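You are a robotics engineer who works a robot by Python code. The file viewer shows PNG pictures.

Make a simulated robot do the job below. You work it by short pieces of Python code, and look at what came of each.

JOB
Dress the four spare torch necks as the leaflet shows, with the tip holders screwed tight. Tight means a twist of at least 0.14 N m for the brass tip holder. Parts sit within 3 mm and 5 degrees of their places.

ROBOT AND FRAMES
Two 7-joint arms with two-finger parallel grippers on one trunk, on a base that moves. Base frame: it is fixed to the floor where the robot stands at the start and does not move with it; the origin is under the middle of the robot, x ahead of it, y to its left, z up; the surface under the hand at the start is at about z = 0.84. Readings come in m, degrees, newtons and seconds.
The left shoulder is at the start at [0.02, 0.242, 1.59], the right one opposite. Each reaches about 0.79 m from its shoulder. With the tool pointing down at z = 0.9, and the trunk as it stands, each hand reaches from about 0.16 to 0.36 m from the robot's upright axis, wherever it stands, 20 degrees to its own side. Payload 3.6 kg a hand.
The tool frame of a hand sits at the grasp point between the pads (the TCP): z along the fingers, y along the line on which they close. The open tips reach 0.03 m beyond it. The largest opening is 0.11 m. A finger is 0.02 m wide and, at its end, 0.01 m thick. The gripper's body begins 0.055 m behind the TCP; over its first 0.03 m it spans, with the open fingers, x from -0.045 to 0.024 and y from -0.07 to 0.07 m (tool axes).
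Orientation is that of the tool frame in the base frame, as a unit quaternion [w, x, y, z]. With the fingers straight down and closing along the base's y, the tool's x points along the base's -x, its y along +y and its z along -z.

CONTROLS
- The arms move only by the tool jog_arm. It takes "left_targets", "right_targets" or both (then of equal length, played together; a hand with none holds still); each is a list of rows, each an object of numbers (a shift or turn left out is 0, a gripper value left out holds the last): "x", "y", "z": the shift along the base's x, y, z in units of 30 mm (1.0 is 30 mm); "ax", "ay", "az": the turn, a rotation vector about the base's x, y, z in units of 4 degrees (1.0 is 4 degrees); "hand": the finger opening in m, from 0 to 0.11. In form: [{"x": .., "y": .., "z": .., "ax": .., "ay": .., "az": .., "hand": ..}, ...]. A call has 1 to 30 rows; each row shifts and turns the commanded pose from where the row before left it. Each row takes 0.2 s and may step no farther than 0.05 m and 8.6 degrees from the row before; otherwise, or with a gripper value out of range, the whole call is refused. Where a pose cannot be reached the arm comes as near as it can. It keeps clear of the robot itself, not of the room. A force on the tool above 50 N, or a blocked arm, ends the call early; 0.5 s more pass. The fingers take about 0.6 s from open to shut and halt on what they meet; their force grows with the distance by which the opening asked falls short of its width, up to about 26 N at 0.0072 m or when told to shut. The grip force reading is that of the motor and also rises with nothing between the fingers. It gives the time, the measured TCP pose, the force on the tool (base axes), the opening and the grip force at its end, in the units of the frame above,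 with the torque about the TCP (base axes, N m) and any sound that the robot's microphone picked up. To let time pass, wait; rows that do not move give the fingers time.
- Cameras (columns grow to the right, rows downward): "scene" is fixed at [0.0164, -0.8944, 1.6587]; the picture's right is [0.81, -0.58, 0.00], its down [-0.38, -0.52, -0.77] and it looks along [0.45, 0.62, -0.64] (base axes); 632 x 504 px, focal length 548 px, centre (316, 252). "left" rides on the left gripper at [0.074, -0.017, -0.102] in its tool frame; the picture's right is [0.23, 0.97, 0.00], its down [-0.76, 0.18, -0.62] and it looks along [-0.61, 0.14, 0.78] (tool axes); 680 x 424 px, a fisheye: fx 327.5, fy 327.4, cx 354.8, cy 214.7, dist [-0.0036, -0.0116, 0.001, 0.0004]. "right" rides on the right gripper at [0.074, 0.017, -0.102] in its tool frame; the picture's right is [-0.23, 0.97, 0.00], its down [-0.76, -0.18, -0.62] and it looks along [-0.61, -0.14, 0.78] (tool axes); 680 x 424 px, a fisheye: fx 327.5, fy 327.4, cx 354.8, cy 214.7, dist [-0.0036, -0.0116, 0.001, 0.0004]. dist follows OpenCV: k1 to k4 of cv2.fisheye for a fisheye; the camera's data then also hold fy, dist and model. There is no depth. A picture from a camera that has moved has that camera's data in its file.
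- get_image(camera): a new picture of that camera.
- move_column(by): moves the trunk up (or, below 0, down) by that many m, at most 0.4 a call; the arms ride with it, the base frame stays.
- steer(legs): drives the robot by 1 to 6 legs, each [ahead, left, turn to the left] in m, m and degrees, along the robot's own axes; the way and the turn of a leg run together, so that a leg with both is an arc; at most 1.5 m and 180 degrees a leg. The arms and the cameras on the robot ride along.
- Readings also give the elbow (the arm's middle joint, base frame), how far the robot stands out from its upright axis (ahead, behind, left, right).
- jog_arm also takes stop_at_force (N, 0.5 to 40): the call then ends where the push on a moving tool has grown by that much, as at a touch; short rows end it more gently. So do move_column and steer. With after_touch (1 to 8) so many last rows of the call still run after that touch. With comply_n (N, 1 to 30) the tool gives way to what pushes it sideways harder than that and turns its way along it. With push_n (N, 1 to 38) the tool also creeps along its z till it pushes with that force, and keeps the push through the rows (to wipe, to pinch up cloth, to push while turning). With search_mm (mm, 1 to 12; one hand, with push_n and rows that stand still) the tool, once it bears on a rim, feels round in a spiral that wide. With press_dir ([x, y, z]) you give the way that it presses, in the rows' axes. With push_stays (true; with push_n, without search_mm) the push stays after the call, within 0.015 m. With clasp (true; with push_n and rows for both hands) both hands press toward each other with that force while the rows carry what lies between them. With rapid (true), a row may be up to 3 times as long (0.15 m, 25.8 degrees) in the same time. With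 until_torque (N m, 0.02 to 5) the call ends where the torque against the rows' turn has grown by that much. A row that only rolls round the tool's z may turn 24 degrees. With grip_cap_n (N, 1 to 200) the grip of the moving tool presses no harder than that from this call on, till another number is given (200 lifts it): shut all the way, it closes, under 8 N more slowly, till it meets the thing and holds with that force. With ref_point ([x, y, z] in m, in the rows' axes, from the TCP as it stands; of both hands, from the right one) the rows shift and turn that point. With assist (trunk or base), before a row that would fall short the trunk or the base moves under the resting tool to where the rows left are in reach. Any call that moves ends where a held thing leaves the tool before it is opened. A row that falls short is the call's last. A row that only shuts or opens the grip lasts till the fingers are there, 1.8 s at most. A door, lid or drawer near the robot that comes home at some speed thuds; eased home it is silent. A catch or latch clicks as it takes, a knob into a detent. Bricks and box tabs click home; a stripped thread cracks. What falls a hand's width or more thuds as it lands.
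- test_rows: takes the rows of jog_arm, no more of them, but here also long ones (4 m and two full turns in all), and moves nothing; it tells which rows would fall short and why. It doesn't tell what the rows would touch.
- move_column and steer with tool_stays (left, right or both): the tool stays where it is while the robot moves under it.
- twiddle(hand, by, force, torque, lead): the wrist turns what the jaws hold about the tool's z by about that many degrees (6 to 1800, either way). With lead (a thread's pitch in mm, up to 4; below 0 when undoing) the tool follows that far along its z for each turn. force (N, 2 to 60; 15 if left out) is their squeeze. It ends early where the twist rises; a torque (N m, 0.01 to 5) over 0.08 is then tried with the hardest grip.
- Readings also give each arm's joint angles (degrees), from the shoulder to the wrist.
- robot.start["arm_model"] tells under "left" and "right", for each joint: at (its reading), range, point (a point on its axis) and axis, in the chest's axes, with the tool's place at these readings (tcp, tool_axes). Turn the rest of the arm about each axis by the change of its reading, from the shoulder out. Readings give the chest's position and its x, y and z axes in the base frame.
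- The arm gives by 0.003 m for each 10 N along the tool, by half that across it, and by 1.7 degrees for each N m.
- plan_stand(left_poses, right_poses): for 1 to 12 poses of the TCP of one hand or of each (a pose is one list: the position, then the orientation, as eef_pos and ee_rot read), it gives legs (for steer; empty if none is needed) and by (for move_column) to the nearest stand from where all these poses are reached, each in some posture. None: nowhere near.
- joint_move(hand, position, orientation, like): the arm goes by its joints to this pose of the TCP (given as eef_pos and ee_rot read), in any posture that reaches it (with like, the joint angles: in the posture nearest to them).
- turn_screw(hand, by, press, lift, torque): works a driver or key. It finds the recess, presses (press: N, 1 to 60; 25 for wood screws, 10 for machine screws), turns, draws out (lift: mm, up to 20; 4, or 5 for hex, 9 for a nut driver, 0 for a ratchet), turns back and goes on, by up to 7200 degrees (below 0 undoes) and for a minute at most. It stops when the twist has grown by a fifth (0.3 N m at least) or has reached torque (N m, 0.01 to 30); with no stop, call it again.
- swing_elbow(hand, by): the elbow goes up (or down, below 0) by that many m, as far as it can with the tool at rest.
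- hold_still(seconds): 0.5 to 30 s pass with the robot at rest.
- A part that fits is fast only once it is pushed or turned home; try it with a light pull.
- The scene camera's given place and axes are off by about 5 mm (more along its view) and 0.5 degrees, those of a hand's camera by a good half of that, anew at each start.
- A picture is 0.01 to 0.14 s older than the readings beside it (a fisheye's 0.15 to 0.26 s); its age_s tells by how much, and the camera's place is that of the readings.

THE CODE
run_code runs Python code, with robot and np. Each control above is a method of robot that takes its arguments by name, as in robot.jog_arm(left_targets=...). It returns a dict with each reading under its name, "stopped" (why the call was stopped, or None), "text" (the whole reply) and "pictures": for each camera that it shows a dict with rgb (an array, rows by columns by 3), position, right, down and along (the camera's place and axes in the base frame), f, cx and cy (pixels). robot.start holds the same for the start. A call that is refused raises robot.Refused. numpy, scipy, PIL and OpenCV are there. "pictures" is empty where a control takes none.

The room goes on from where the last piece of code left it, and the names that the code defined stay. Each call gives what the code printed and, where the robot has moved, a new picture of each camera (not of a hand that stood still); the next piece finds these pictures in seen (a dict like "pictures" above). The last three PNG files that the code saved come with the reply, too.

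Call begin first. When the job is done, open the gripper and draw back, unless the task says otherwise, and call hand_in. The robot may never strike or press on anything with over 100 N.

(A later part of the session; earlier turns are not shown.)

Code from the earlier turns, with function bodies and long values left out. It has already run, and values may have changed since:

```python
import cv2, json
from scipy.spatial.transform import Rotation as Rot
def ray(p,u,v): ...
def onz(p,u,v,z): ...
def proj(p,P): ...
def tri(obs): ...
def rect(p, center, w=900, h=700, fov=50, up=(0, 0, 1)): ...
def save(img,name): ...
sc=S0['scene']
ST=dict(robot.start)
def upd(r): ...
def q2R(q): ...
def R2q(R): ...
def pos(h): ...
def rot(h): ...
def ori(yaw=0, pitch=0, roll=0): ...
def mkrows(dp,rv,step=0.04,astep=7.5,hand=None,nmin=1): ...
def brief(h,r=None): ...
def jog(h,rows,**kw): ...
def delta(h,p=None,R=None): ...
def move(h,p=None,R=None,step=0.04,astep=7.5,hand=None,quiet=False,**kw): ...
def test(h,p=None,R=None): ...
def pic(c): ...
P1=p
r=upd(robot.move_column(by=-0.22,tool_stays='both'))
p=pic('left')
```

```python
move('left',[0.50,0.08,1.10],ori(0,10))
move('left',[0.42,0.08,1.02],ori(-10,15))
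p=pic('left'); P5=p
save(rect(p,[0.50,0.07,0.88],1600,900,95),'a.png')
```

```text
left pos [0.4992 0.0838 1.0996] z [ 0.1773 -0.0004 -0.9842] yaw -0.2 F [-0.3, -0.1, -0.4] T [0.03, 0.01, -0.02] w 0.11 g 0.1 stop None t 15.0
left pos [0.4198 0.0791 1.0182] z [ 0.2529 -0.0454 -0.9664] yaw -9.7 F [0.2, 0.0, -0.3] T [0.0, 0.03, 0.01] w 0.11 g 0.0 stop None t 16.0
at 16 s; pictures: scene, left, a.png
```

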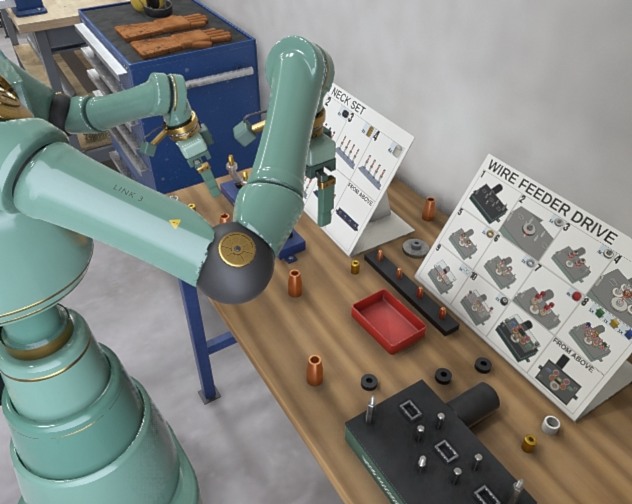

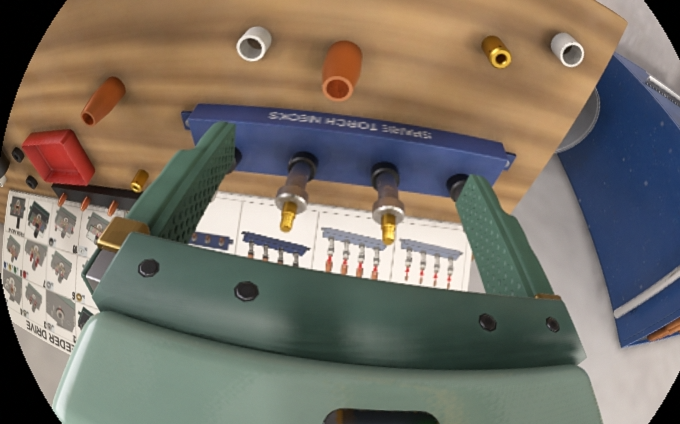

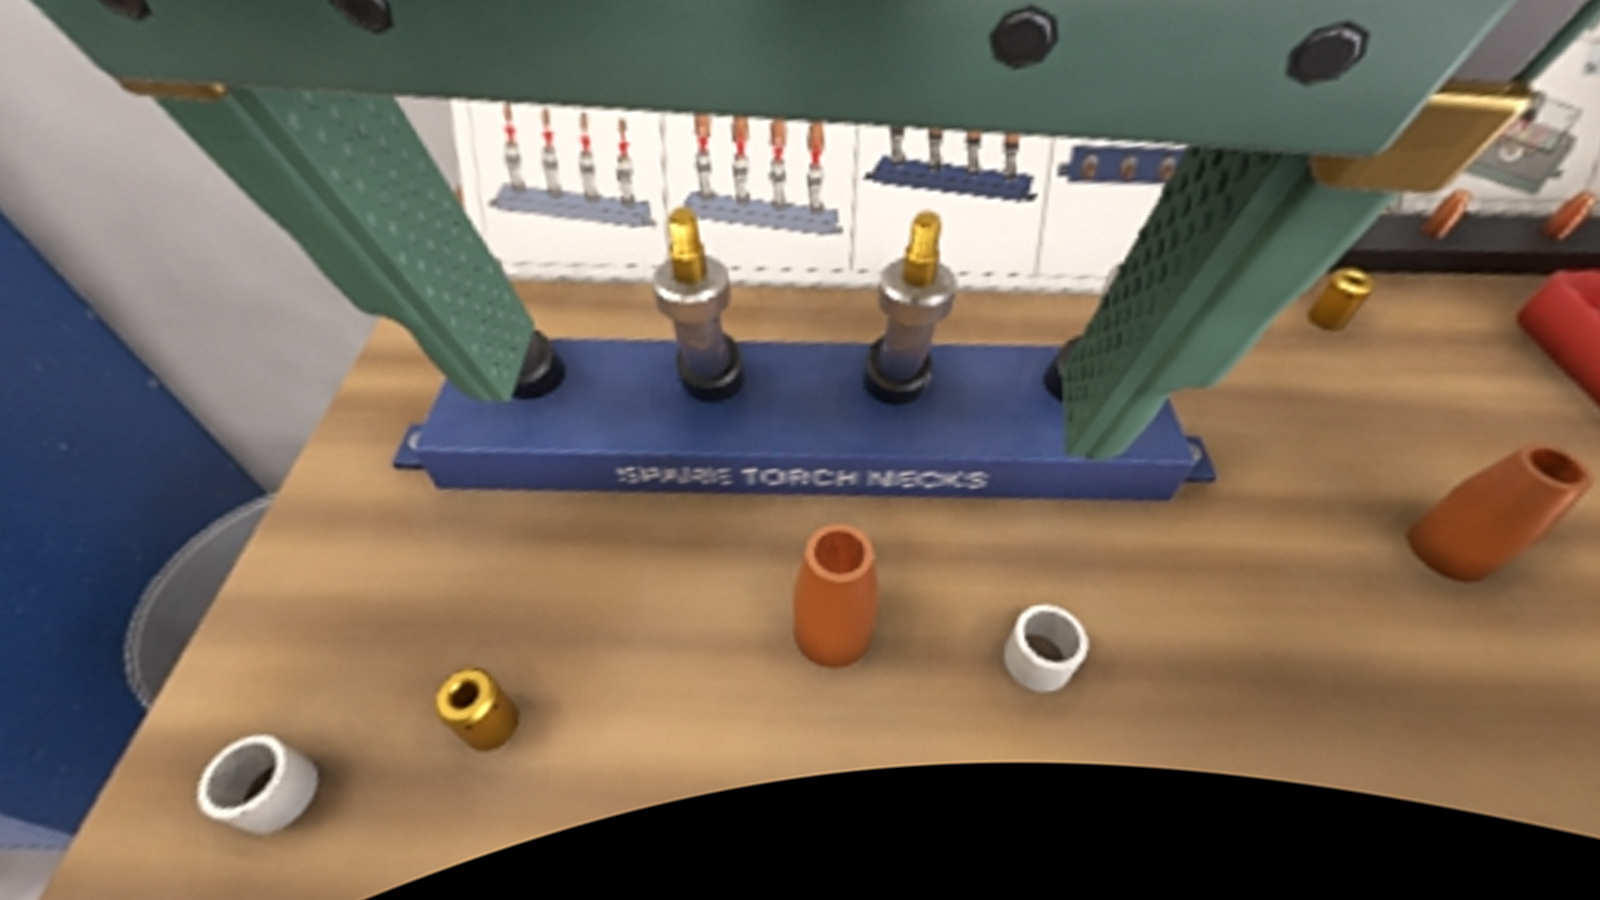

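```python
move('left',[0.42,0.15,1.12],ori(0,0))
test('right',[0.52,-0.68,1.15],ori(-30,10))
move('right',[0.52,-0.68,1.15],ori(-30,10))
p=pic('right'); P6=p
save(rect(p,[0.56,-0.8,0.85],1600,1000,110),'a.png')
```

```text
left pos [0.4218 0.1472 1.1229] z [-0.004  0.002 -1.   ] yaw -0.3 F [-0.2, 0.9, 0.1] T [0.0, 0.04, 0.04] w 0.11 g 0.1 stop None t 17.4
right hand would fall short: row 8 (row 8: the arm is stretched; short by 0.027 m and 2.0 degrees; no clear posture reaches the last pose from here; it does with the base 0.1 m ahead and 0.0 to the left; it does with the tool turned by [-15.0, -26.0, 0.0] degrees about the base axes; with assist the robot looks for a place from which the rows are in reach)
right pos [ 0.513  -0.6526  1.1504] z [ 0.1417 -0.0826 -0.9865] yaw -28.0 F [-0.4, 0.4, -0.4] T [0.02, 0.01, 0.01] w 0.1099 g 0.1 stop None t 20.3
at 20 s; pictures: scene, right, left, a.png
```

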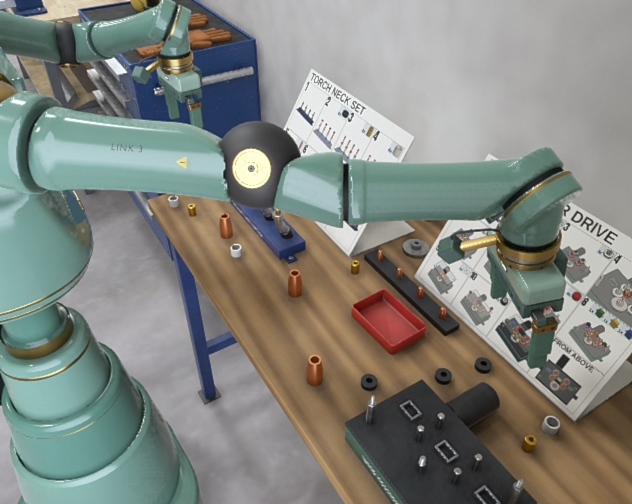

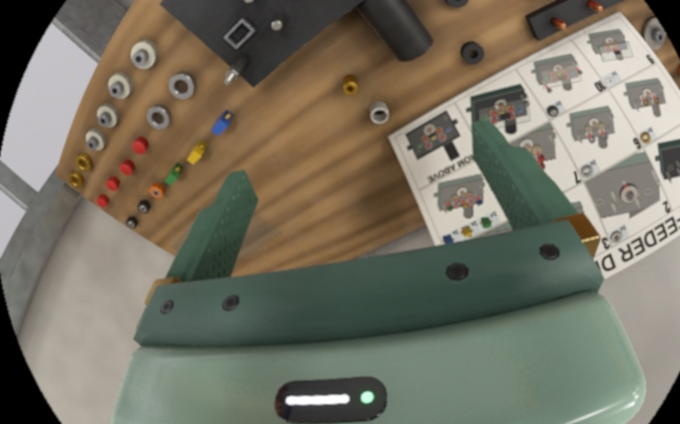

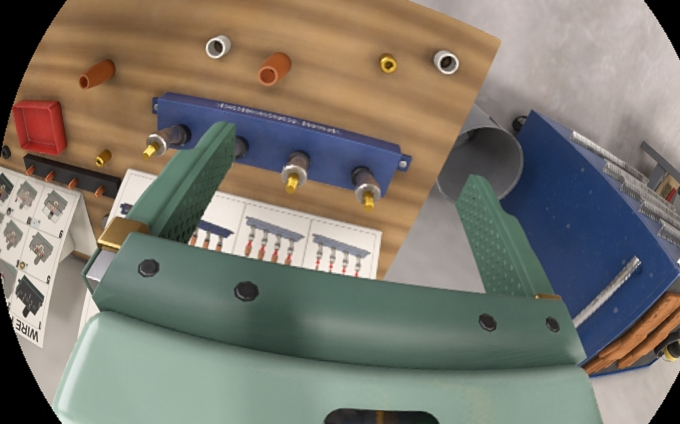

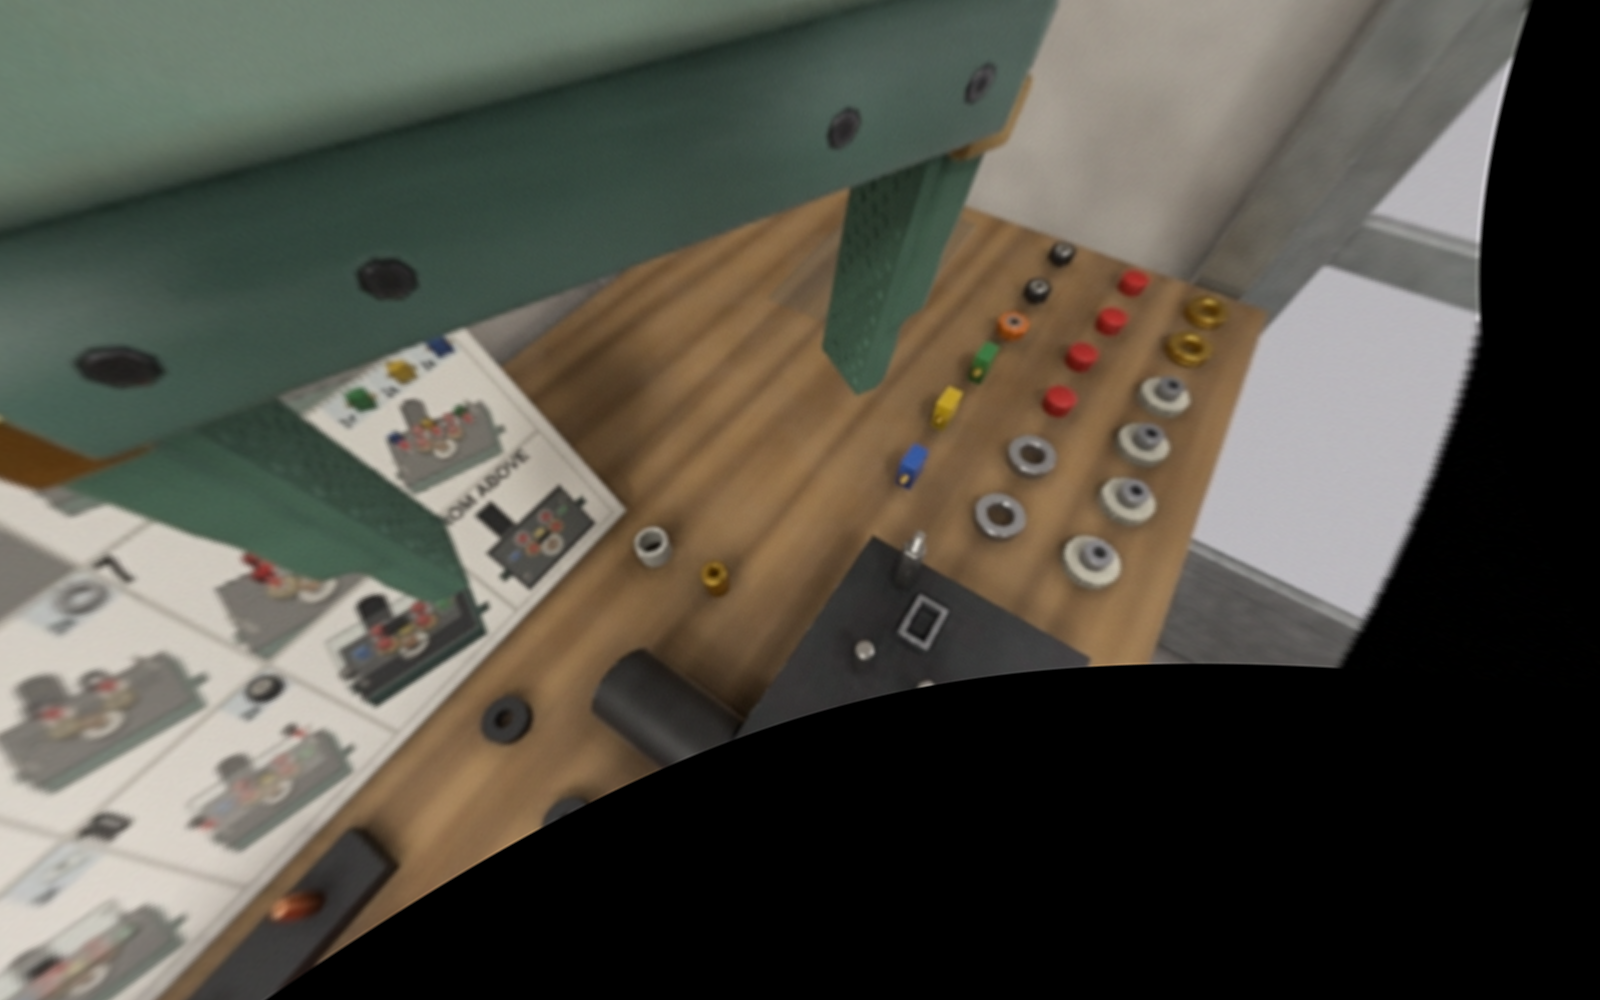

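```python
move('right',[0.40,-0.40,1.12],ori(0,0))
move('left',[0.33,0.22,1.10],ori(0,-10))
move('left',[0.25,0.30,1.08],ori(0,-35))
p=pic('left'); P7=p
save(rect(p,[0.2,0.15,0.0],1400,1100,110,up=(1,0,0)),'a.png')
print(onz(sc,209,396,0))
for uv in [(148,199),(250,375),(340,500)]: print(onz(sc,*uv,0.85))
```

```text
right pos [ 0.4017 -0.3986  1.1229] z [ 0.  0. -1.] yaw 0.2 F [-0.2, 0.4, 0.1] T [-0.04, 0.0, -0.01] w 0.1099 g 0.1 stop None t 23.2
left pos [0.329  0.2201 1.0979] z [-0.1694 -0.004  -0.9855] yaw -0.0 F [0.7, -0.1, 0.4] T [-0.02, 0.02, 0.02] w 0.11 g 0.1 stop None t 24.4
left pos [0.2495 0.3035 1.0814] z [-0.576   0.0032 -0.8175] yaw 0.2 F [0.8, -0.4, 0.2] T [0.0, -0.01, 0.0] w 0.11 g 0.0 stop None t 25.6
[0.3872 0.2791 0.    ]
[0.3477 0.3127 0.85  ]
[ 0.2782 -0.3251  0.85  ]
[ 0.271  -0.6011  0.85  ]
at 26 s; pictures: scene, right, left, a.png
```

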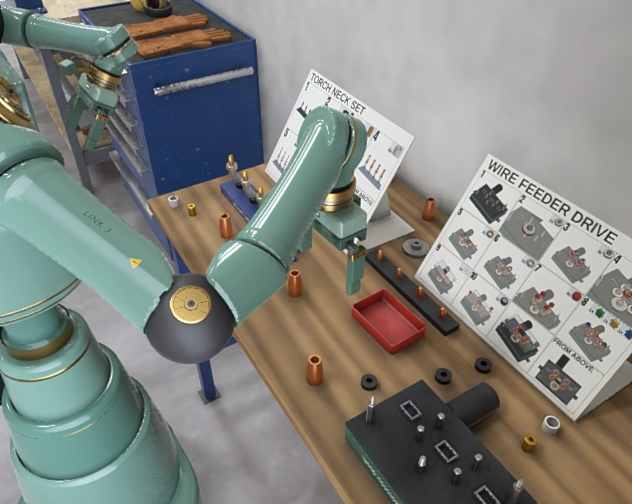

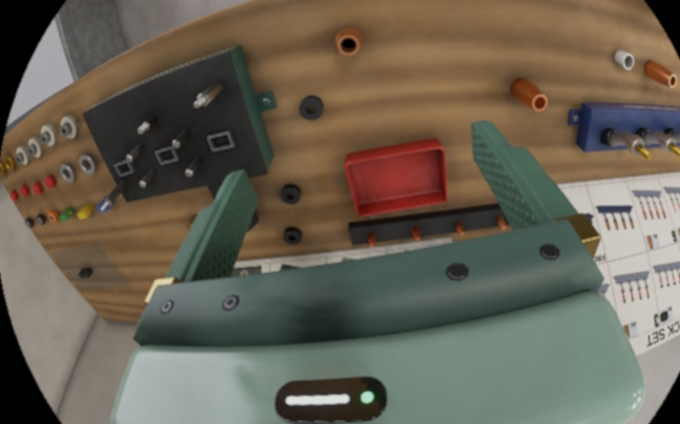

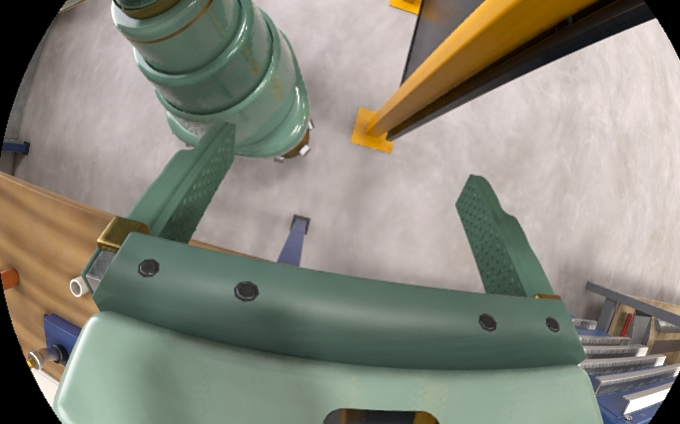

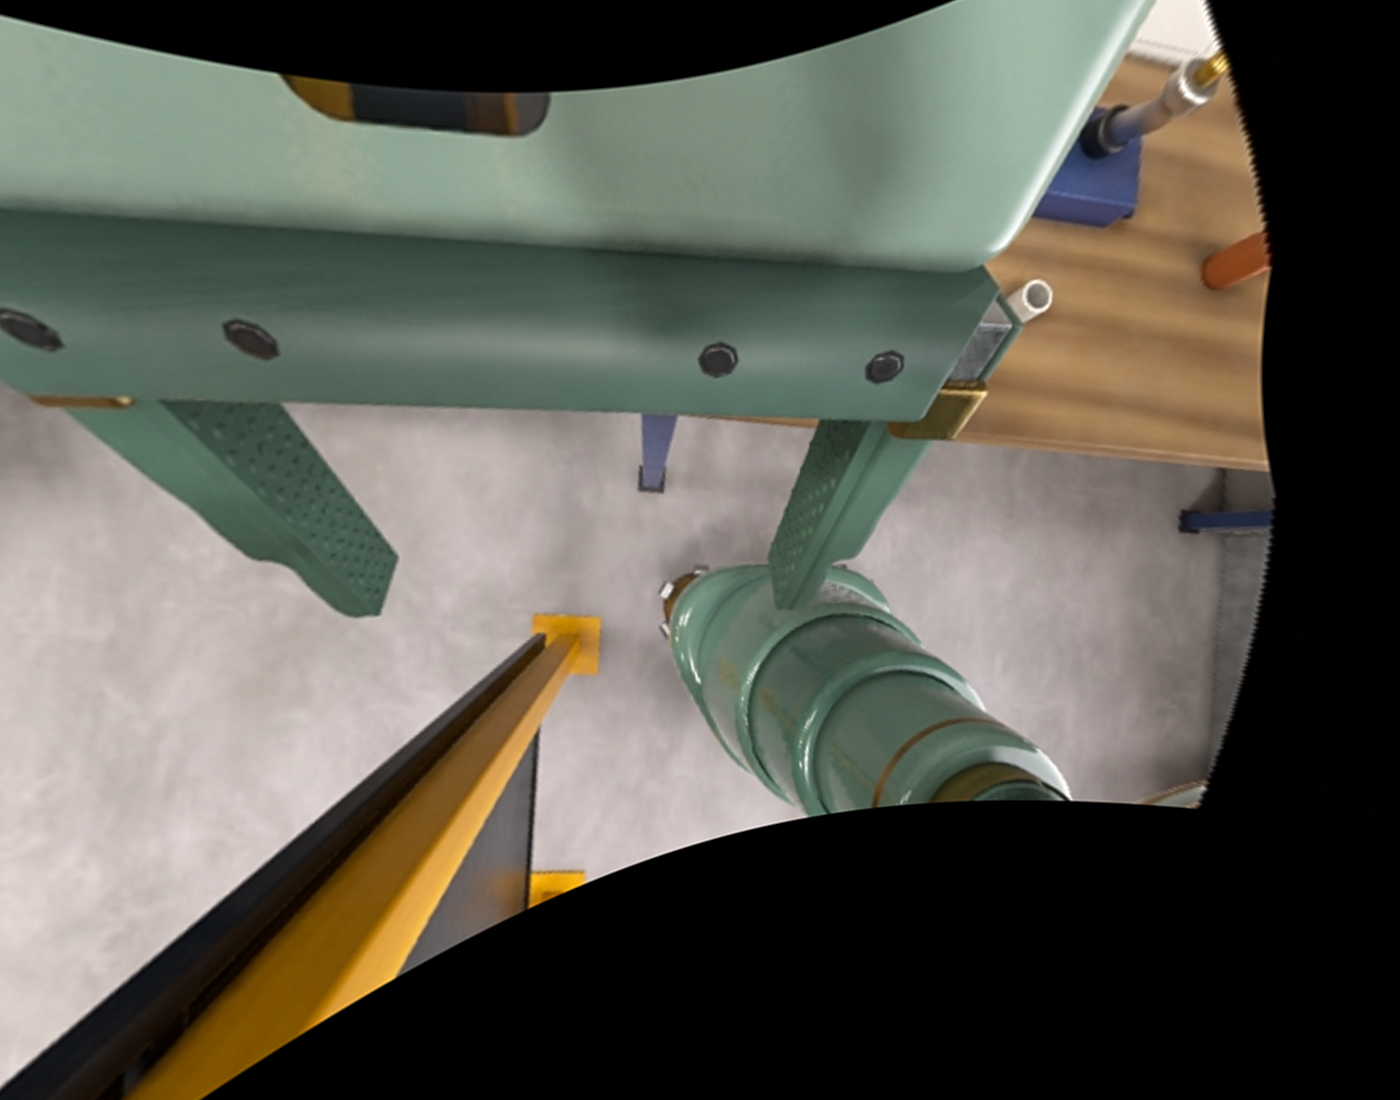

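```python
print(ST['left_elbow'],ST['right_elbow'],ST['stands out'])
V=rect(P7,[0.2,0.15,0.0],1400,1100,110,up=(1,0,0))
for n,uv in dict(postplateA=(533,615),B=(600,617),C=(599,674),post=(565,645),post2=(560,885),leg=(652,480),leg2=(1190,521),wheel=(662,595),wheel2=(700,568),wall=(1225,480),wall2=(1210,780)).items(): print(n,onz(V,*uv,0))
for z in (0.1,0.2,0.3): print(z,onz(V,750,565,z))
for uv in [(700,418),(1000,440),(1260,468)]: print(onz(V,*uv,0.85))
```

```text
[0.1574, 0.5098, 1.2662] [0.1416, -0.5059, 1.2407] [0.454, 0.27, 0.583, 0.582]
postplateA [0.0456 0.5533 0.    ]
B [0.0377 0.3952 0.    ]
C [-0.1026  0.3987  0.    ]
post [-0.0289  0.4791  0.    ]
post2 [-0.6251  0.4973  0.    ]
leg [0.3714 0.2678 0.    ]
leg2 [ 0.2749 -1.2236  0.    ]
wheel [0.0893 0.2443 0.    ]
wheel2 [0.1553 0.15   0.    ]
wall [ 0.3898 -1.3296  0.    ]
wall2 [-0.4661 -1.321   0.    ]
0.1 [0.1688 0.0453 0.1   ]
0.2 [0.1759 0.067  0.2   ]
0.3 [0.1829 0.0887 0.3   ]
[0.3289 0.2454 0.85  ]
[0.3179 0.0099 0.85  ]
[ 0.2996 -0.225   0.85  ]
at 26 s; pictures: none, as the robot has not moved
```

```python
move('left',[0.42,0.2,1.15],ori(0,0))
move('right',[0.42,-0.33,1.15],ori(0,0))
print(ST['left_elbow'])
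for uv in [(400,180),(455,212)]: print(onz(sc,*uv,0.85))
r=upd(robot.steer(legs=[[0.07,-0.15,0]]))
print(r['text'])
```

```text
left pos [0.4196 0.1979 1.1515] z [-0.004  0.    -1.   ] yaw 0.0 F [-0.6, 0.9, -1.1] T [-0.03, -0.05, -0.05] w 0.11 g 0.0 stop None t 27.3
right pos [ 0.4177 -0.3295  1.15  ] z [ 0.  0. -1.] yaw 0.2 F [0.2, 0.1, -0.3] T [0.01, 0.03, 0.04] w 0.1099 g 0.1 stop None t 28.2
[0.2618, 0.4305, 1.2655]
[ 0.939  -0.0005  0.85  ]
[ 0.9509 -0.1909  0.85  ]
clock: 30.0
left_eef_pos: [0.4894, 0.0435, 1.1504]
left_ee_rot: [-0.001, 0.001, 1.0, 0.001]
left_contact_force: [-0.5, -0.4, 0.6]
left_ft_torque: [0.02, 0.03, -0.02]
left_grip_width: 0.11
left_grasp_force: 0.1
left_joint angles: [63.7, 41.1, -59.4, 110.4, 125.0, -136.5, 112.7]
left_elbow: [0.331, 0.2745, 1.2671]
right_eef_pos: [0.4879, -0.4835, 1.1504]
right_ee_rot: [-0.002, 0.002, 1.0, 0.001]
right_contact_force: [0.3, -0.6, -0.3]
right_ft_torque: [0.04, 0.0, -0.01]
right_grip_width: 0.1099
right_grasp_force: 0.1
right_joint angles: [48.8, 54.4, -38.9, 108.6, 126.5, -141.7, 95.6]
right_elbow: [0.2593, -0.6416, 1.2505]
trunk travel left (down, up): [-0.485, 0.279]
robot x, y, heading: [0.0658, -0.1561, 0.0]
stands out: [0.476, 0.324, 0.501, 0.565]
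chest position: [0.0819, -0.1554, 1.3704]
chest axes: [[0.9994, -0.0001, -0.0339], [0.0001, 1.0, 0.001], [0.0339, -0.001, 0.9994]]
at 30 s; pictures: scene, right, left
```

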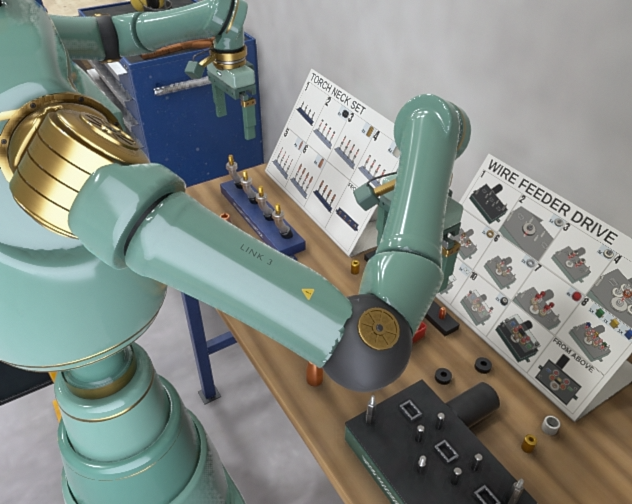

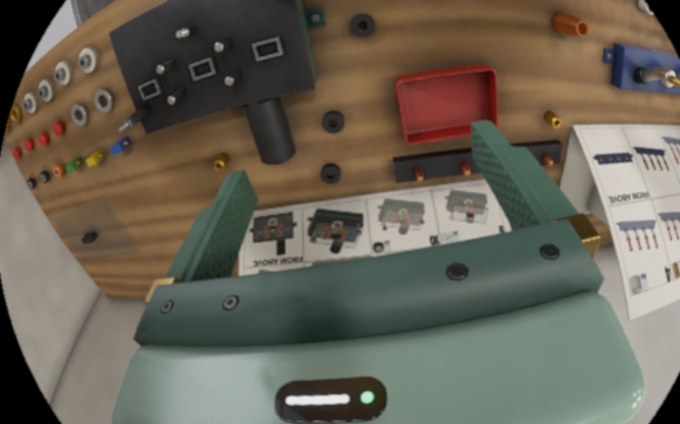

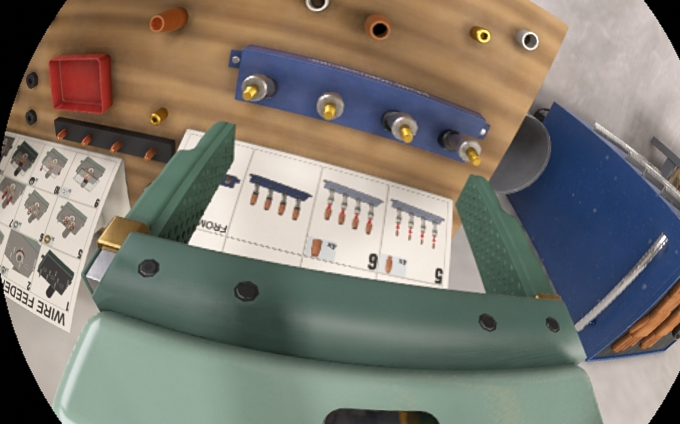

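```python
def rollz(R,a): return R*Rot.from_euler('z',a,degrees=True)
def path_rows(h,way,step=0.045,astep=8.0):
    p=pos(h); R=rot(h); rows=[]
    for (p2,R2) in way:
        p2=p if p2 is None else np.asarray(p2,float); R2=R if R2 is None else R2
        rows+=mkrows(p2-p,(R2*R.inv()).as_rotvec(degrees=True),step,astep)
        p,R=p2,R2
    return rows
def testway(h,way):
    rows=path_rows(h,way,0.2,30)
    print(robot.test_rows(**{h+'_targets':rows})['text'])
for sg in (1,-1):
    testway('left',[([0.62,0.05,1.3],ori(0,60)),([0.65,0.05,1.33],rollz(ori(0,60),sg*90)),([0.70,0.05,1.35],rollz(ori(0,60),sg*179)),([0.80,0.0,1.35],None)])
```

```text
every row is in reach
left hand would fall short: row 9, 10 (row 9: joint 2, 7 at its end (1 is at the shoulder); short by 0.012 m and 22.0 degrees; another posture of the arm reaches the last pose; with assist the robot looks for a place from which the rows are in reach)
at 30 s; pictures: scene
```

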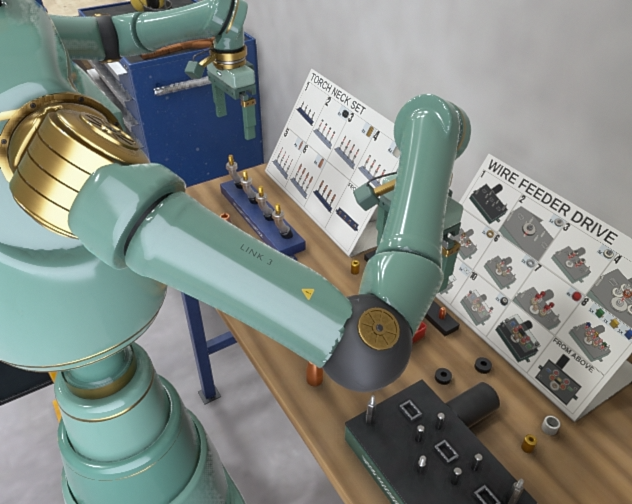

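```python
def go(h,way,step=0.045,astep=8.0,**kw):
    r=jog(h,path_rows(h,way,step,astep),**kw); brief(h); return r
go('left',[([0.62,0.05,1.3],ori(0,60)),([0.65,0.05,1.33],rollz(ori(0,60),90)),([0.70,0.05,1.35],rollz(ori(0,60),179)),([0.80,0.0,1.35],None)])
p=pic('left'); P8=p
print(p['position'])
save(rect(p,[0.85,-0.1,0.85],1600,900,120,up=(1,0,0)),'a.png')
```

```text
left pos [0.7983 0.0006 1.3494] z [ 0.8638  0.0045 -0.5039] yaw -178.2 F [0.1, -0.4, -0.1] T [0.02, 0.04, 0.03] w 0.11 g 0.1 stop None t 38.0
[0.7466 0.0178 1.4659]
at 38 s; pictures: scene, left, a.png
```

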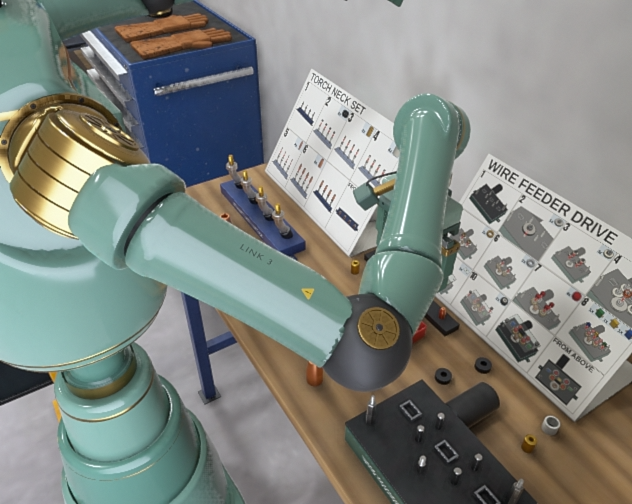

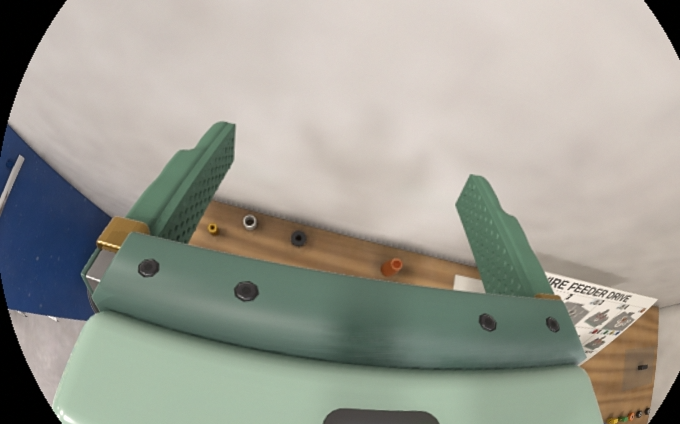

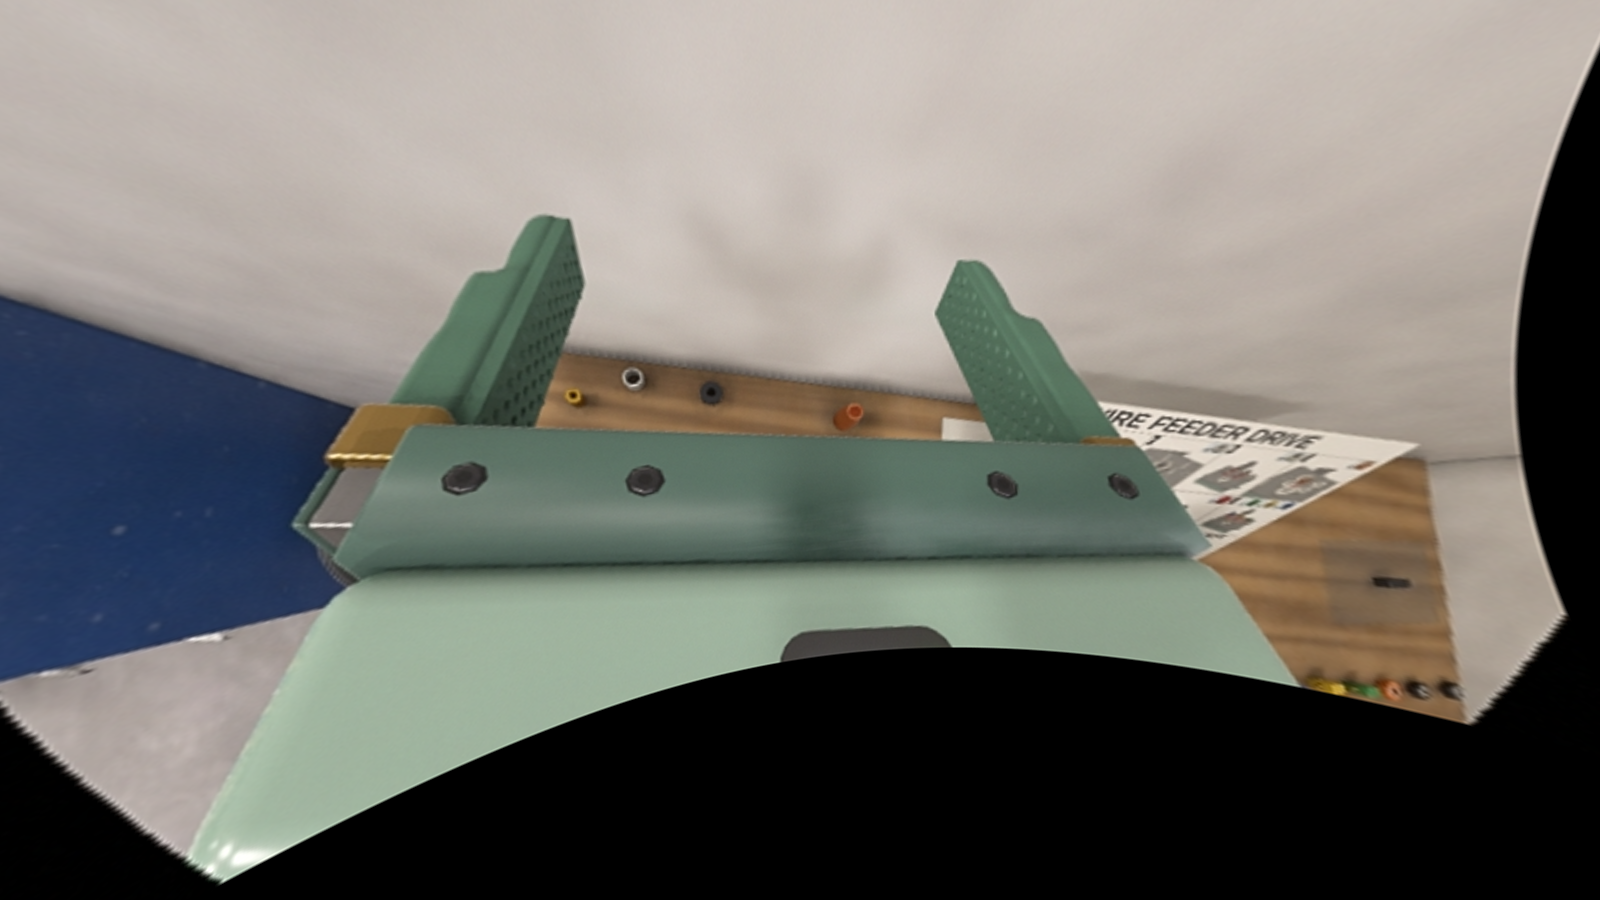

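```python
testway('left',[([0.78,0.08,1.25],rollz(ori(0,38),179))])
go('left',[([0.78,0.08,1.25],rollz(ori(0,38),179))])
p=pic('left'); P9=p
print(p['position'])
V9=rect(p,[0.85,0.05,0.85],1600,900,90,up=(1,0,0)); save(V9,'a.png')
```

```text
every row is in reach
left pos [0.783  0.0803 1.2482] z [ 0.6196 -0.0054 -0.7849] yaw -178.5 F [0.3, -1.0, 0.5] T [0.01, -0.02, 0.01] w 0.11 g 0.1 stop None t 39.0
[0.7767 0.0997 1.3737]
at 39 s; pictures: scene, left, a.png
```

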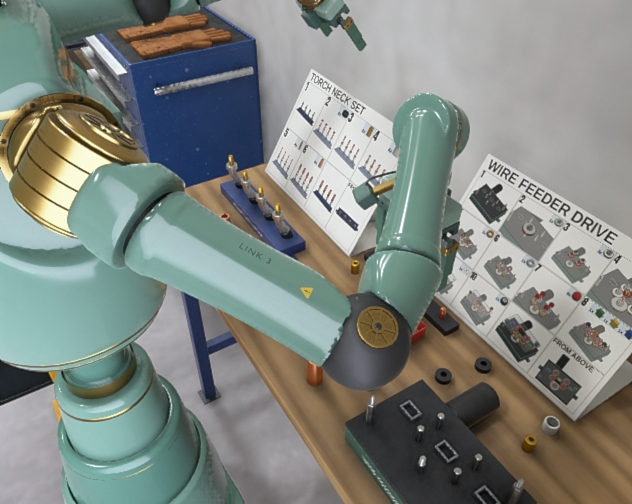

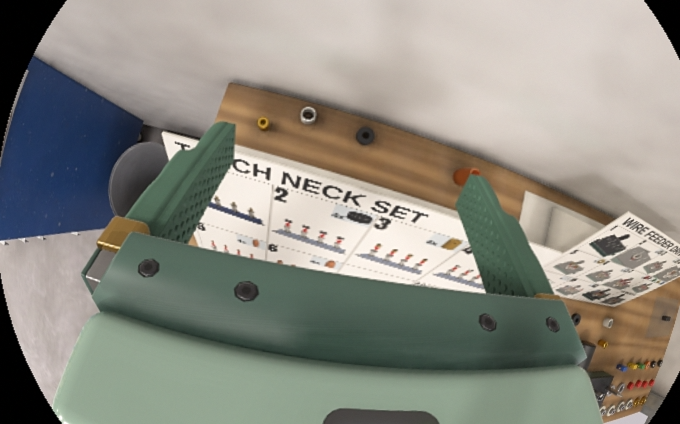

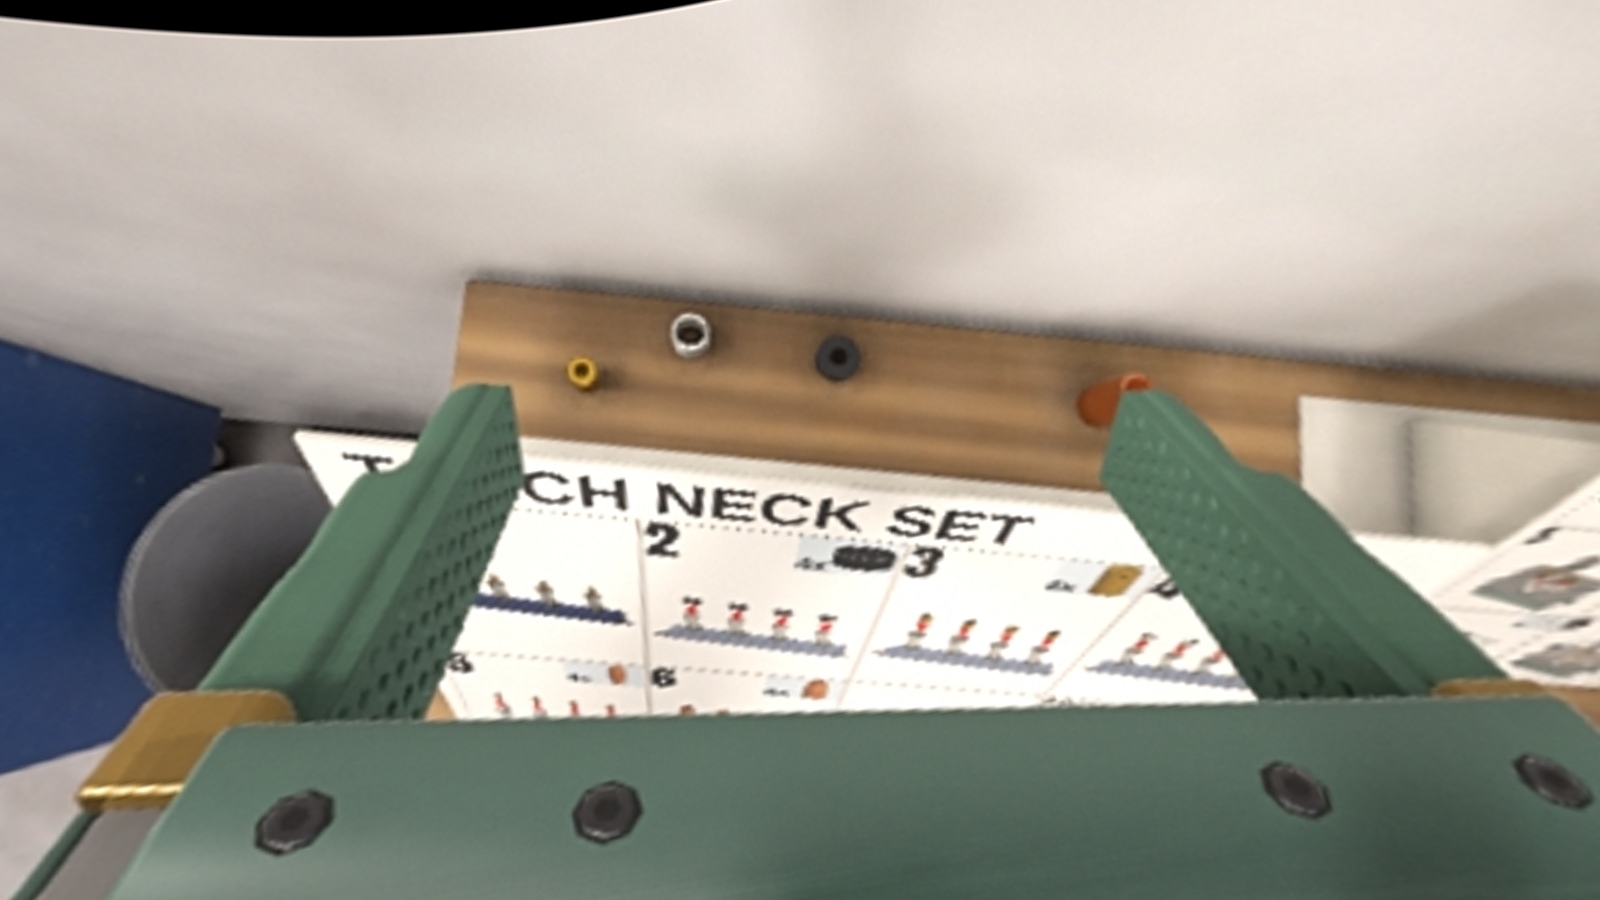

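```python
for n,uv,z in [('brass',(583,371),0.875),('white',(690,331),0.875),('black',(838,357),0.862),('noz',(1105,402),0.85),('corner',(470,281),0.85),('edge',(1500,375),0.85),('edge',(1000,328),0.85),('TL',(293,432),1.108),('top',(1090,495),1.108),('base2',(1300,397),0.852)]:
    print(n,onz(V9,*uv,z))
print(tri([(V9,293,432),(sc,311.5,69),(P1,497,221)]))
print(ST['left_joint angles'])
# scene: base plate of leaflet
for uv in [(414,230),(351,256),(391,212)]: print(onz(sc,*uv,0.852))
```

```text
brass [0.8945 0.1885 0.875 ]
white [0.9221 0.1228 0.875 ]
black [0.9109 0.0259 0.862 ]
noz [ 0.8865 -0.163   0.85  ]
corner [0.9593 0.2679 0.85  ]
edge [ 0.9125 -0.4669  0.85  ]
edge [ 0.9375 -0.0897  0.85  ]
TL [0.8175 0.2367 1.108 ]
top [ 0.7995 -0.0264  1.108 ]
base2 [ 0.8924 -0.3067  0.852 ]
(array([0.8166, 0.2377, 1.1082]), [0.001406275479758069, 0.0015293092141395914, 0.0004156030172152925])
[86.1, 23.0, -69.2, 52.5, 79.2, -79.2, -127.5]
[ 0.8142 -0.1866  0.852 ]
[ 0.6315 -0.1737  0.852 ]
[ 0.8185 -0.0992  0.852 ]
at 39 s; pictures: none, as the robot has not moved
```

```python
for n,uv,z in [('wallfloor',(225,419),0),('wallfloor',(400,433),0),('cab bottom back',(222,409),0.12),('cab bottom back',(222,409),0.08)]:
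    print(n,onz(V9,*uv,z))
AM=robot.start['arm_model']
def chestT():
    A=np.array(ST['chest axes']).T; return A,np.array(ST['chest position'])
def fk(h,q,ch=None):
    m=AM[h]; A,c=chestT() if ch is None else ch
    R=np.eye(3); t=np.zeros(3); out=[]
    for i in range(7):
        ax=np.array(m['axis'][i]); ax=ax/np.linalg.norm(ax); pt=np.array(m['point'][i])
        Ri=Rot.from_rotvec(ax*np.radians(q[i]-m['at'][i])).as_matrix()
        ti=pt-Ri@pt
        t=R@ti+t; R=R@Ri
        out.append((A@R,A@t+c))
    Rl,tl=out[-1]
    return Rl@np.array(m['tcp'])+tl, Rl@np.array(m['tool_axes']).T, out
for h in('left','right'):
    p_,R_,o=fk(h,ST[h+'_joint angles']); print(p_,pos(h),(Rot.from_matrix(R_)*rot(h).inv()).as_rotvec(degrees=True))
    print([np.round(o[i][0]@np.array(AM[h]['point'][i])+o[i][1],3) for i in range(7)],ST[h+'_elbow'])
P=np.array(AM['left']['point']); print(np.linalg.norm(np.diff(P,axis=0),axis=1), np.linalg.norm(P[3]-P[1]),np.linalg.norm(P[5]-P[3]))
for tg,Rr in [([0.91,0.026,0.885],ori(0,10))]:
    print(robot.plan_stand(left_poses=[list(tg)+R2q(Rr)])['text'])
```

```text
wallfloor [1.0078 0.9152 0.    ]
wallfloor [0.9888 0.639  0.    ]
cab bottom back [1.0027 0.8496 0.12  ]
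cab bottom back [1.0099 0.8735 0.08  ]
[0.7831 0.0806 1.2489] [0.783  0.0803 1.2482] [0.0211 0.0586 0.0784]
[array([0.102, 0.02 , 1.37 ]), array([0.102, 0.088, 1.37 ]), array([0.188, 0.125, 1.361]), array([0.4  , 0.185, 1.35 ]), array([0.494, 0.169, 1.36 ]), array([0.666, 0.081, 1.398]), array([0.7  , 0.081, 1.355])] [0.3978, 0.1837, 1.3505]
[ 0.4877 -0.4823  1.1508] [ 0.4884 -0.4832  1.1506] [-0.0443  0.1465  0.0622]
[array([ 0.102, -0.327,  1.37 ]), array([ 0.102, -0.395,  1.37 ]), array([ 0.142, -0.471,  1.333]), array([ 0.261, -0.638,  1.253]), array([ 0.348, -0.601,  1.275]), array([ 0.489, -0.483,  1.341]), array([ 0.489, -0.482,  1.286])] [0.2593, -0.6416, 1.2505]
[0.068  0.0936 0.2203 0.0966 0.1958 0.055 ] 0.313355165906037 0.2894158426900642
legs: [[0.15, 0.0, 0.0], [0.0, 0.0, -30.0]]
by: -0.2
at 39 s; pictures: scene
```

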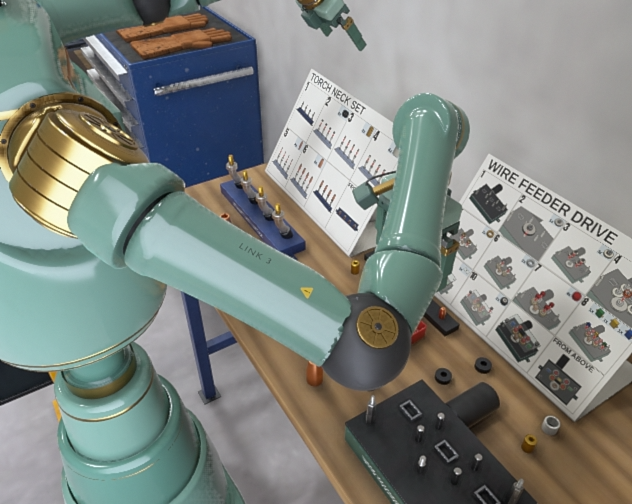

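```python
Rt=rollz(ori(-4,62),179)
tip=np.array([0.755,0.03,1.075])
tcp=tip-0.03*Rt.apply([0,0,1])
testway('left',[([0.70,0.05,1.2],Rt),(tcp,Rt)])
move('left',[0.70,0.05,1.2],Rt,hand=0.0)
move('left',tcp,Rt,hand=0.0)
r=upd(robot.hold_still(seconds=0.5)); print(r['left_contact_force'])
A0=pic('scene')
r=jog('left',mkrows([0.036,0,0],[0,0,0],0.002),stop_at_force=2.5); print(r['text'])
```

```text
every row is in reach
left pos [0.6987 0.0522 1.2034] z [ 0.8804 -0.0603 -0.4704] yaw 178.2 F [0.2, -0.4, 0.6] T [0.03, 0.06, 0.0] w 0.0002 g 20.9 stop None t 40.9
left pos [0.7294 0.0297 1.0902] z [ 0.8804 -0.0603 -0.4704] yaw 178.2 F [0.4, 0.4, 0.5] T [0.01, -0.03, 0.0] w 0.0002 g 20.5 stop None t 42.0
[-0.2, 1.0, 0.1]
clock: 46.8
left_eef_pos: [0.7608, 0.0278, 1.0904]
left_ee_rot: [0.022, 0.857, -0.022, 0.514]
left_contact_force: [-1.4, 0.5, 0.6]
left_ft_torque: [-0.01, 0.04, -0.01]
left_grip_width: 0.0002
left_grasp_force: 20.9
left_joint angles: [64.8, 26.8, -78.7, 68.0, 22.5, -45.2, -97.3]
left_elbow: [0.3622, 0.203, 1.2418]
right_eef_pos: [0.4879, -0.4834, 1.1506]
right_ee_rot: [-0.002, 0.002, 1.0, 0.001]
right_contact_force: [-0.2, 0.4, -0.3]
right_ft_torque: [0.02, -0.02, 0.01]
right_grip_width: 0.1099
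right_grasp_force: 0.1
right_joint angles: [49.1, 54.5, -39.0, 108.7, 126.8, -141.8, 95.7]
right_elbow: [0.2593, -0.6416, 1.2505]
left joints allow a turn about the tool's z of: [130.0, -240.0]
trunk travel left (down, up): [-0.483, 0.28]
robot x, y, heading: [0.0657, -0.1557, 0.0]
stands out: [0.724, 0.324, 0.429, 0.564]
chest position: [0.0822, -0.1534, 1.369]
chest axes: [[0.9994, 0.0, -0.0337], [0.0, 1.0, 0.0001], [0.0337, -0.0001, 0.9994]]
stopped in row 18 (left hand): the force on the tool changed by as much as was asked; the commanded pose now lies on the row's line, as far along as the tool got
at 47 s; pictures: scene, left
```

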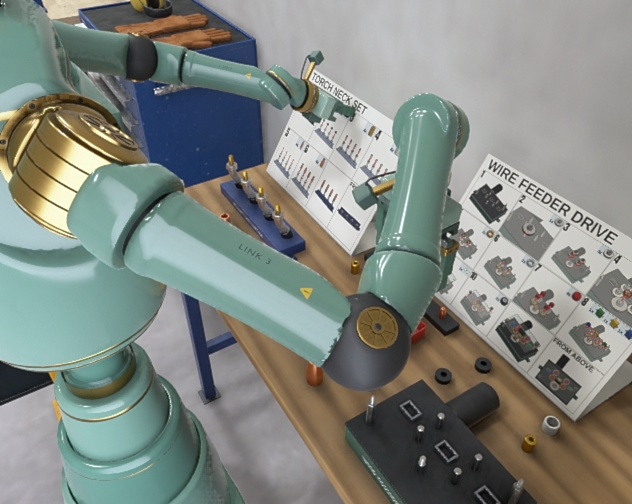

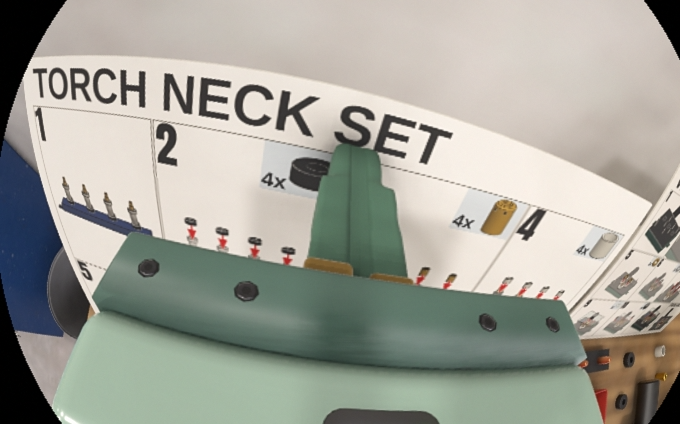

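```python
def still(t=0.5):
    return upd(robot.hold_still(seconds=t))
for i in range(4):
    jog('left',mkrows([0.001,0,0],[0,0,0])+[{},{},{}]); brief('left')
    if np.linalg.norm(ST['left_contact_force'])>6: break
A1=pic('scene')
d=np.abs(A1['rgb'].astype(int)-A0['rgb'].astype(int)).sum(2)
out=np.hstack([A0['rgb'][50:270,250:450],A1['rgb'][50:270,250:450],np.repeat(np.clip(d[50:270,250:450],0,255).astype(np.uint8)[...,None],3,2)])
save(cv2.resize(out,None,fx=2.6,fy=2.6,interpolation=cv2.INTER_CUBIC),'a.png')
jog('left',mkrows([-0.03,0,0],[0,0,0],0.004)); brief('left')
```

```text
left pos [0.7613 0.0286 1.0896] z [ 0.8804 -0.0603 -0.4704] yaw 178.2 F [-1.3, 1.6, 1.2] T [0.02, -0.01, 0.02] w 0.0002 g 20.8 stop None t 47.6
left pos [0.7643 0.0276 1.0899] z [ 0.8804 -0.0603 -0.4704] yaw 178.2 F [-3.1, 0.5, 1.8] T [0.0, -0.01, -0.04] w 0.0002 g 20.8 stop None t 48.5
left pos [0.7647 0.0278 1.0905] z [ 0.8812 -0.0603 -0.4689] yaw 178.2 F [-1.9, 0.6, 2.9] T [0.0, -0.06, -0.03] w 0.0002 g 20.6 stop None t 49.4
left pos [0.7652 0.0268 1.0915] z [ 0.8812 -0.0603 -0.4689] yaw 178.2 F [-2.4, 0.5, 2.4] T [0.01, 0.01, 0.01] w 0.0002 g 20.1 stop None t 50.3
left pos [0.7358 0.0284 1.0895] z [ 0.8803 -0.0614 -0.4705] yaw 178.0 F [0.7, 0.3, -0.8] T [-0.02, -0.02, -0.01] w 0.0002 g 20.5 stop None t 52.4
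at 52 s; pictures: scene, left, a.png
```

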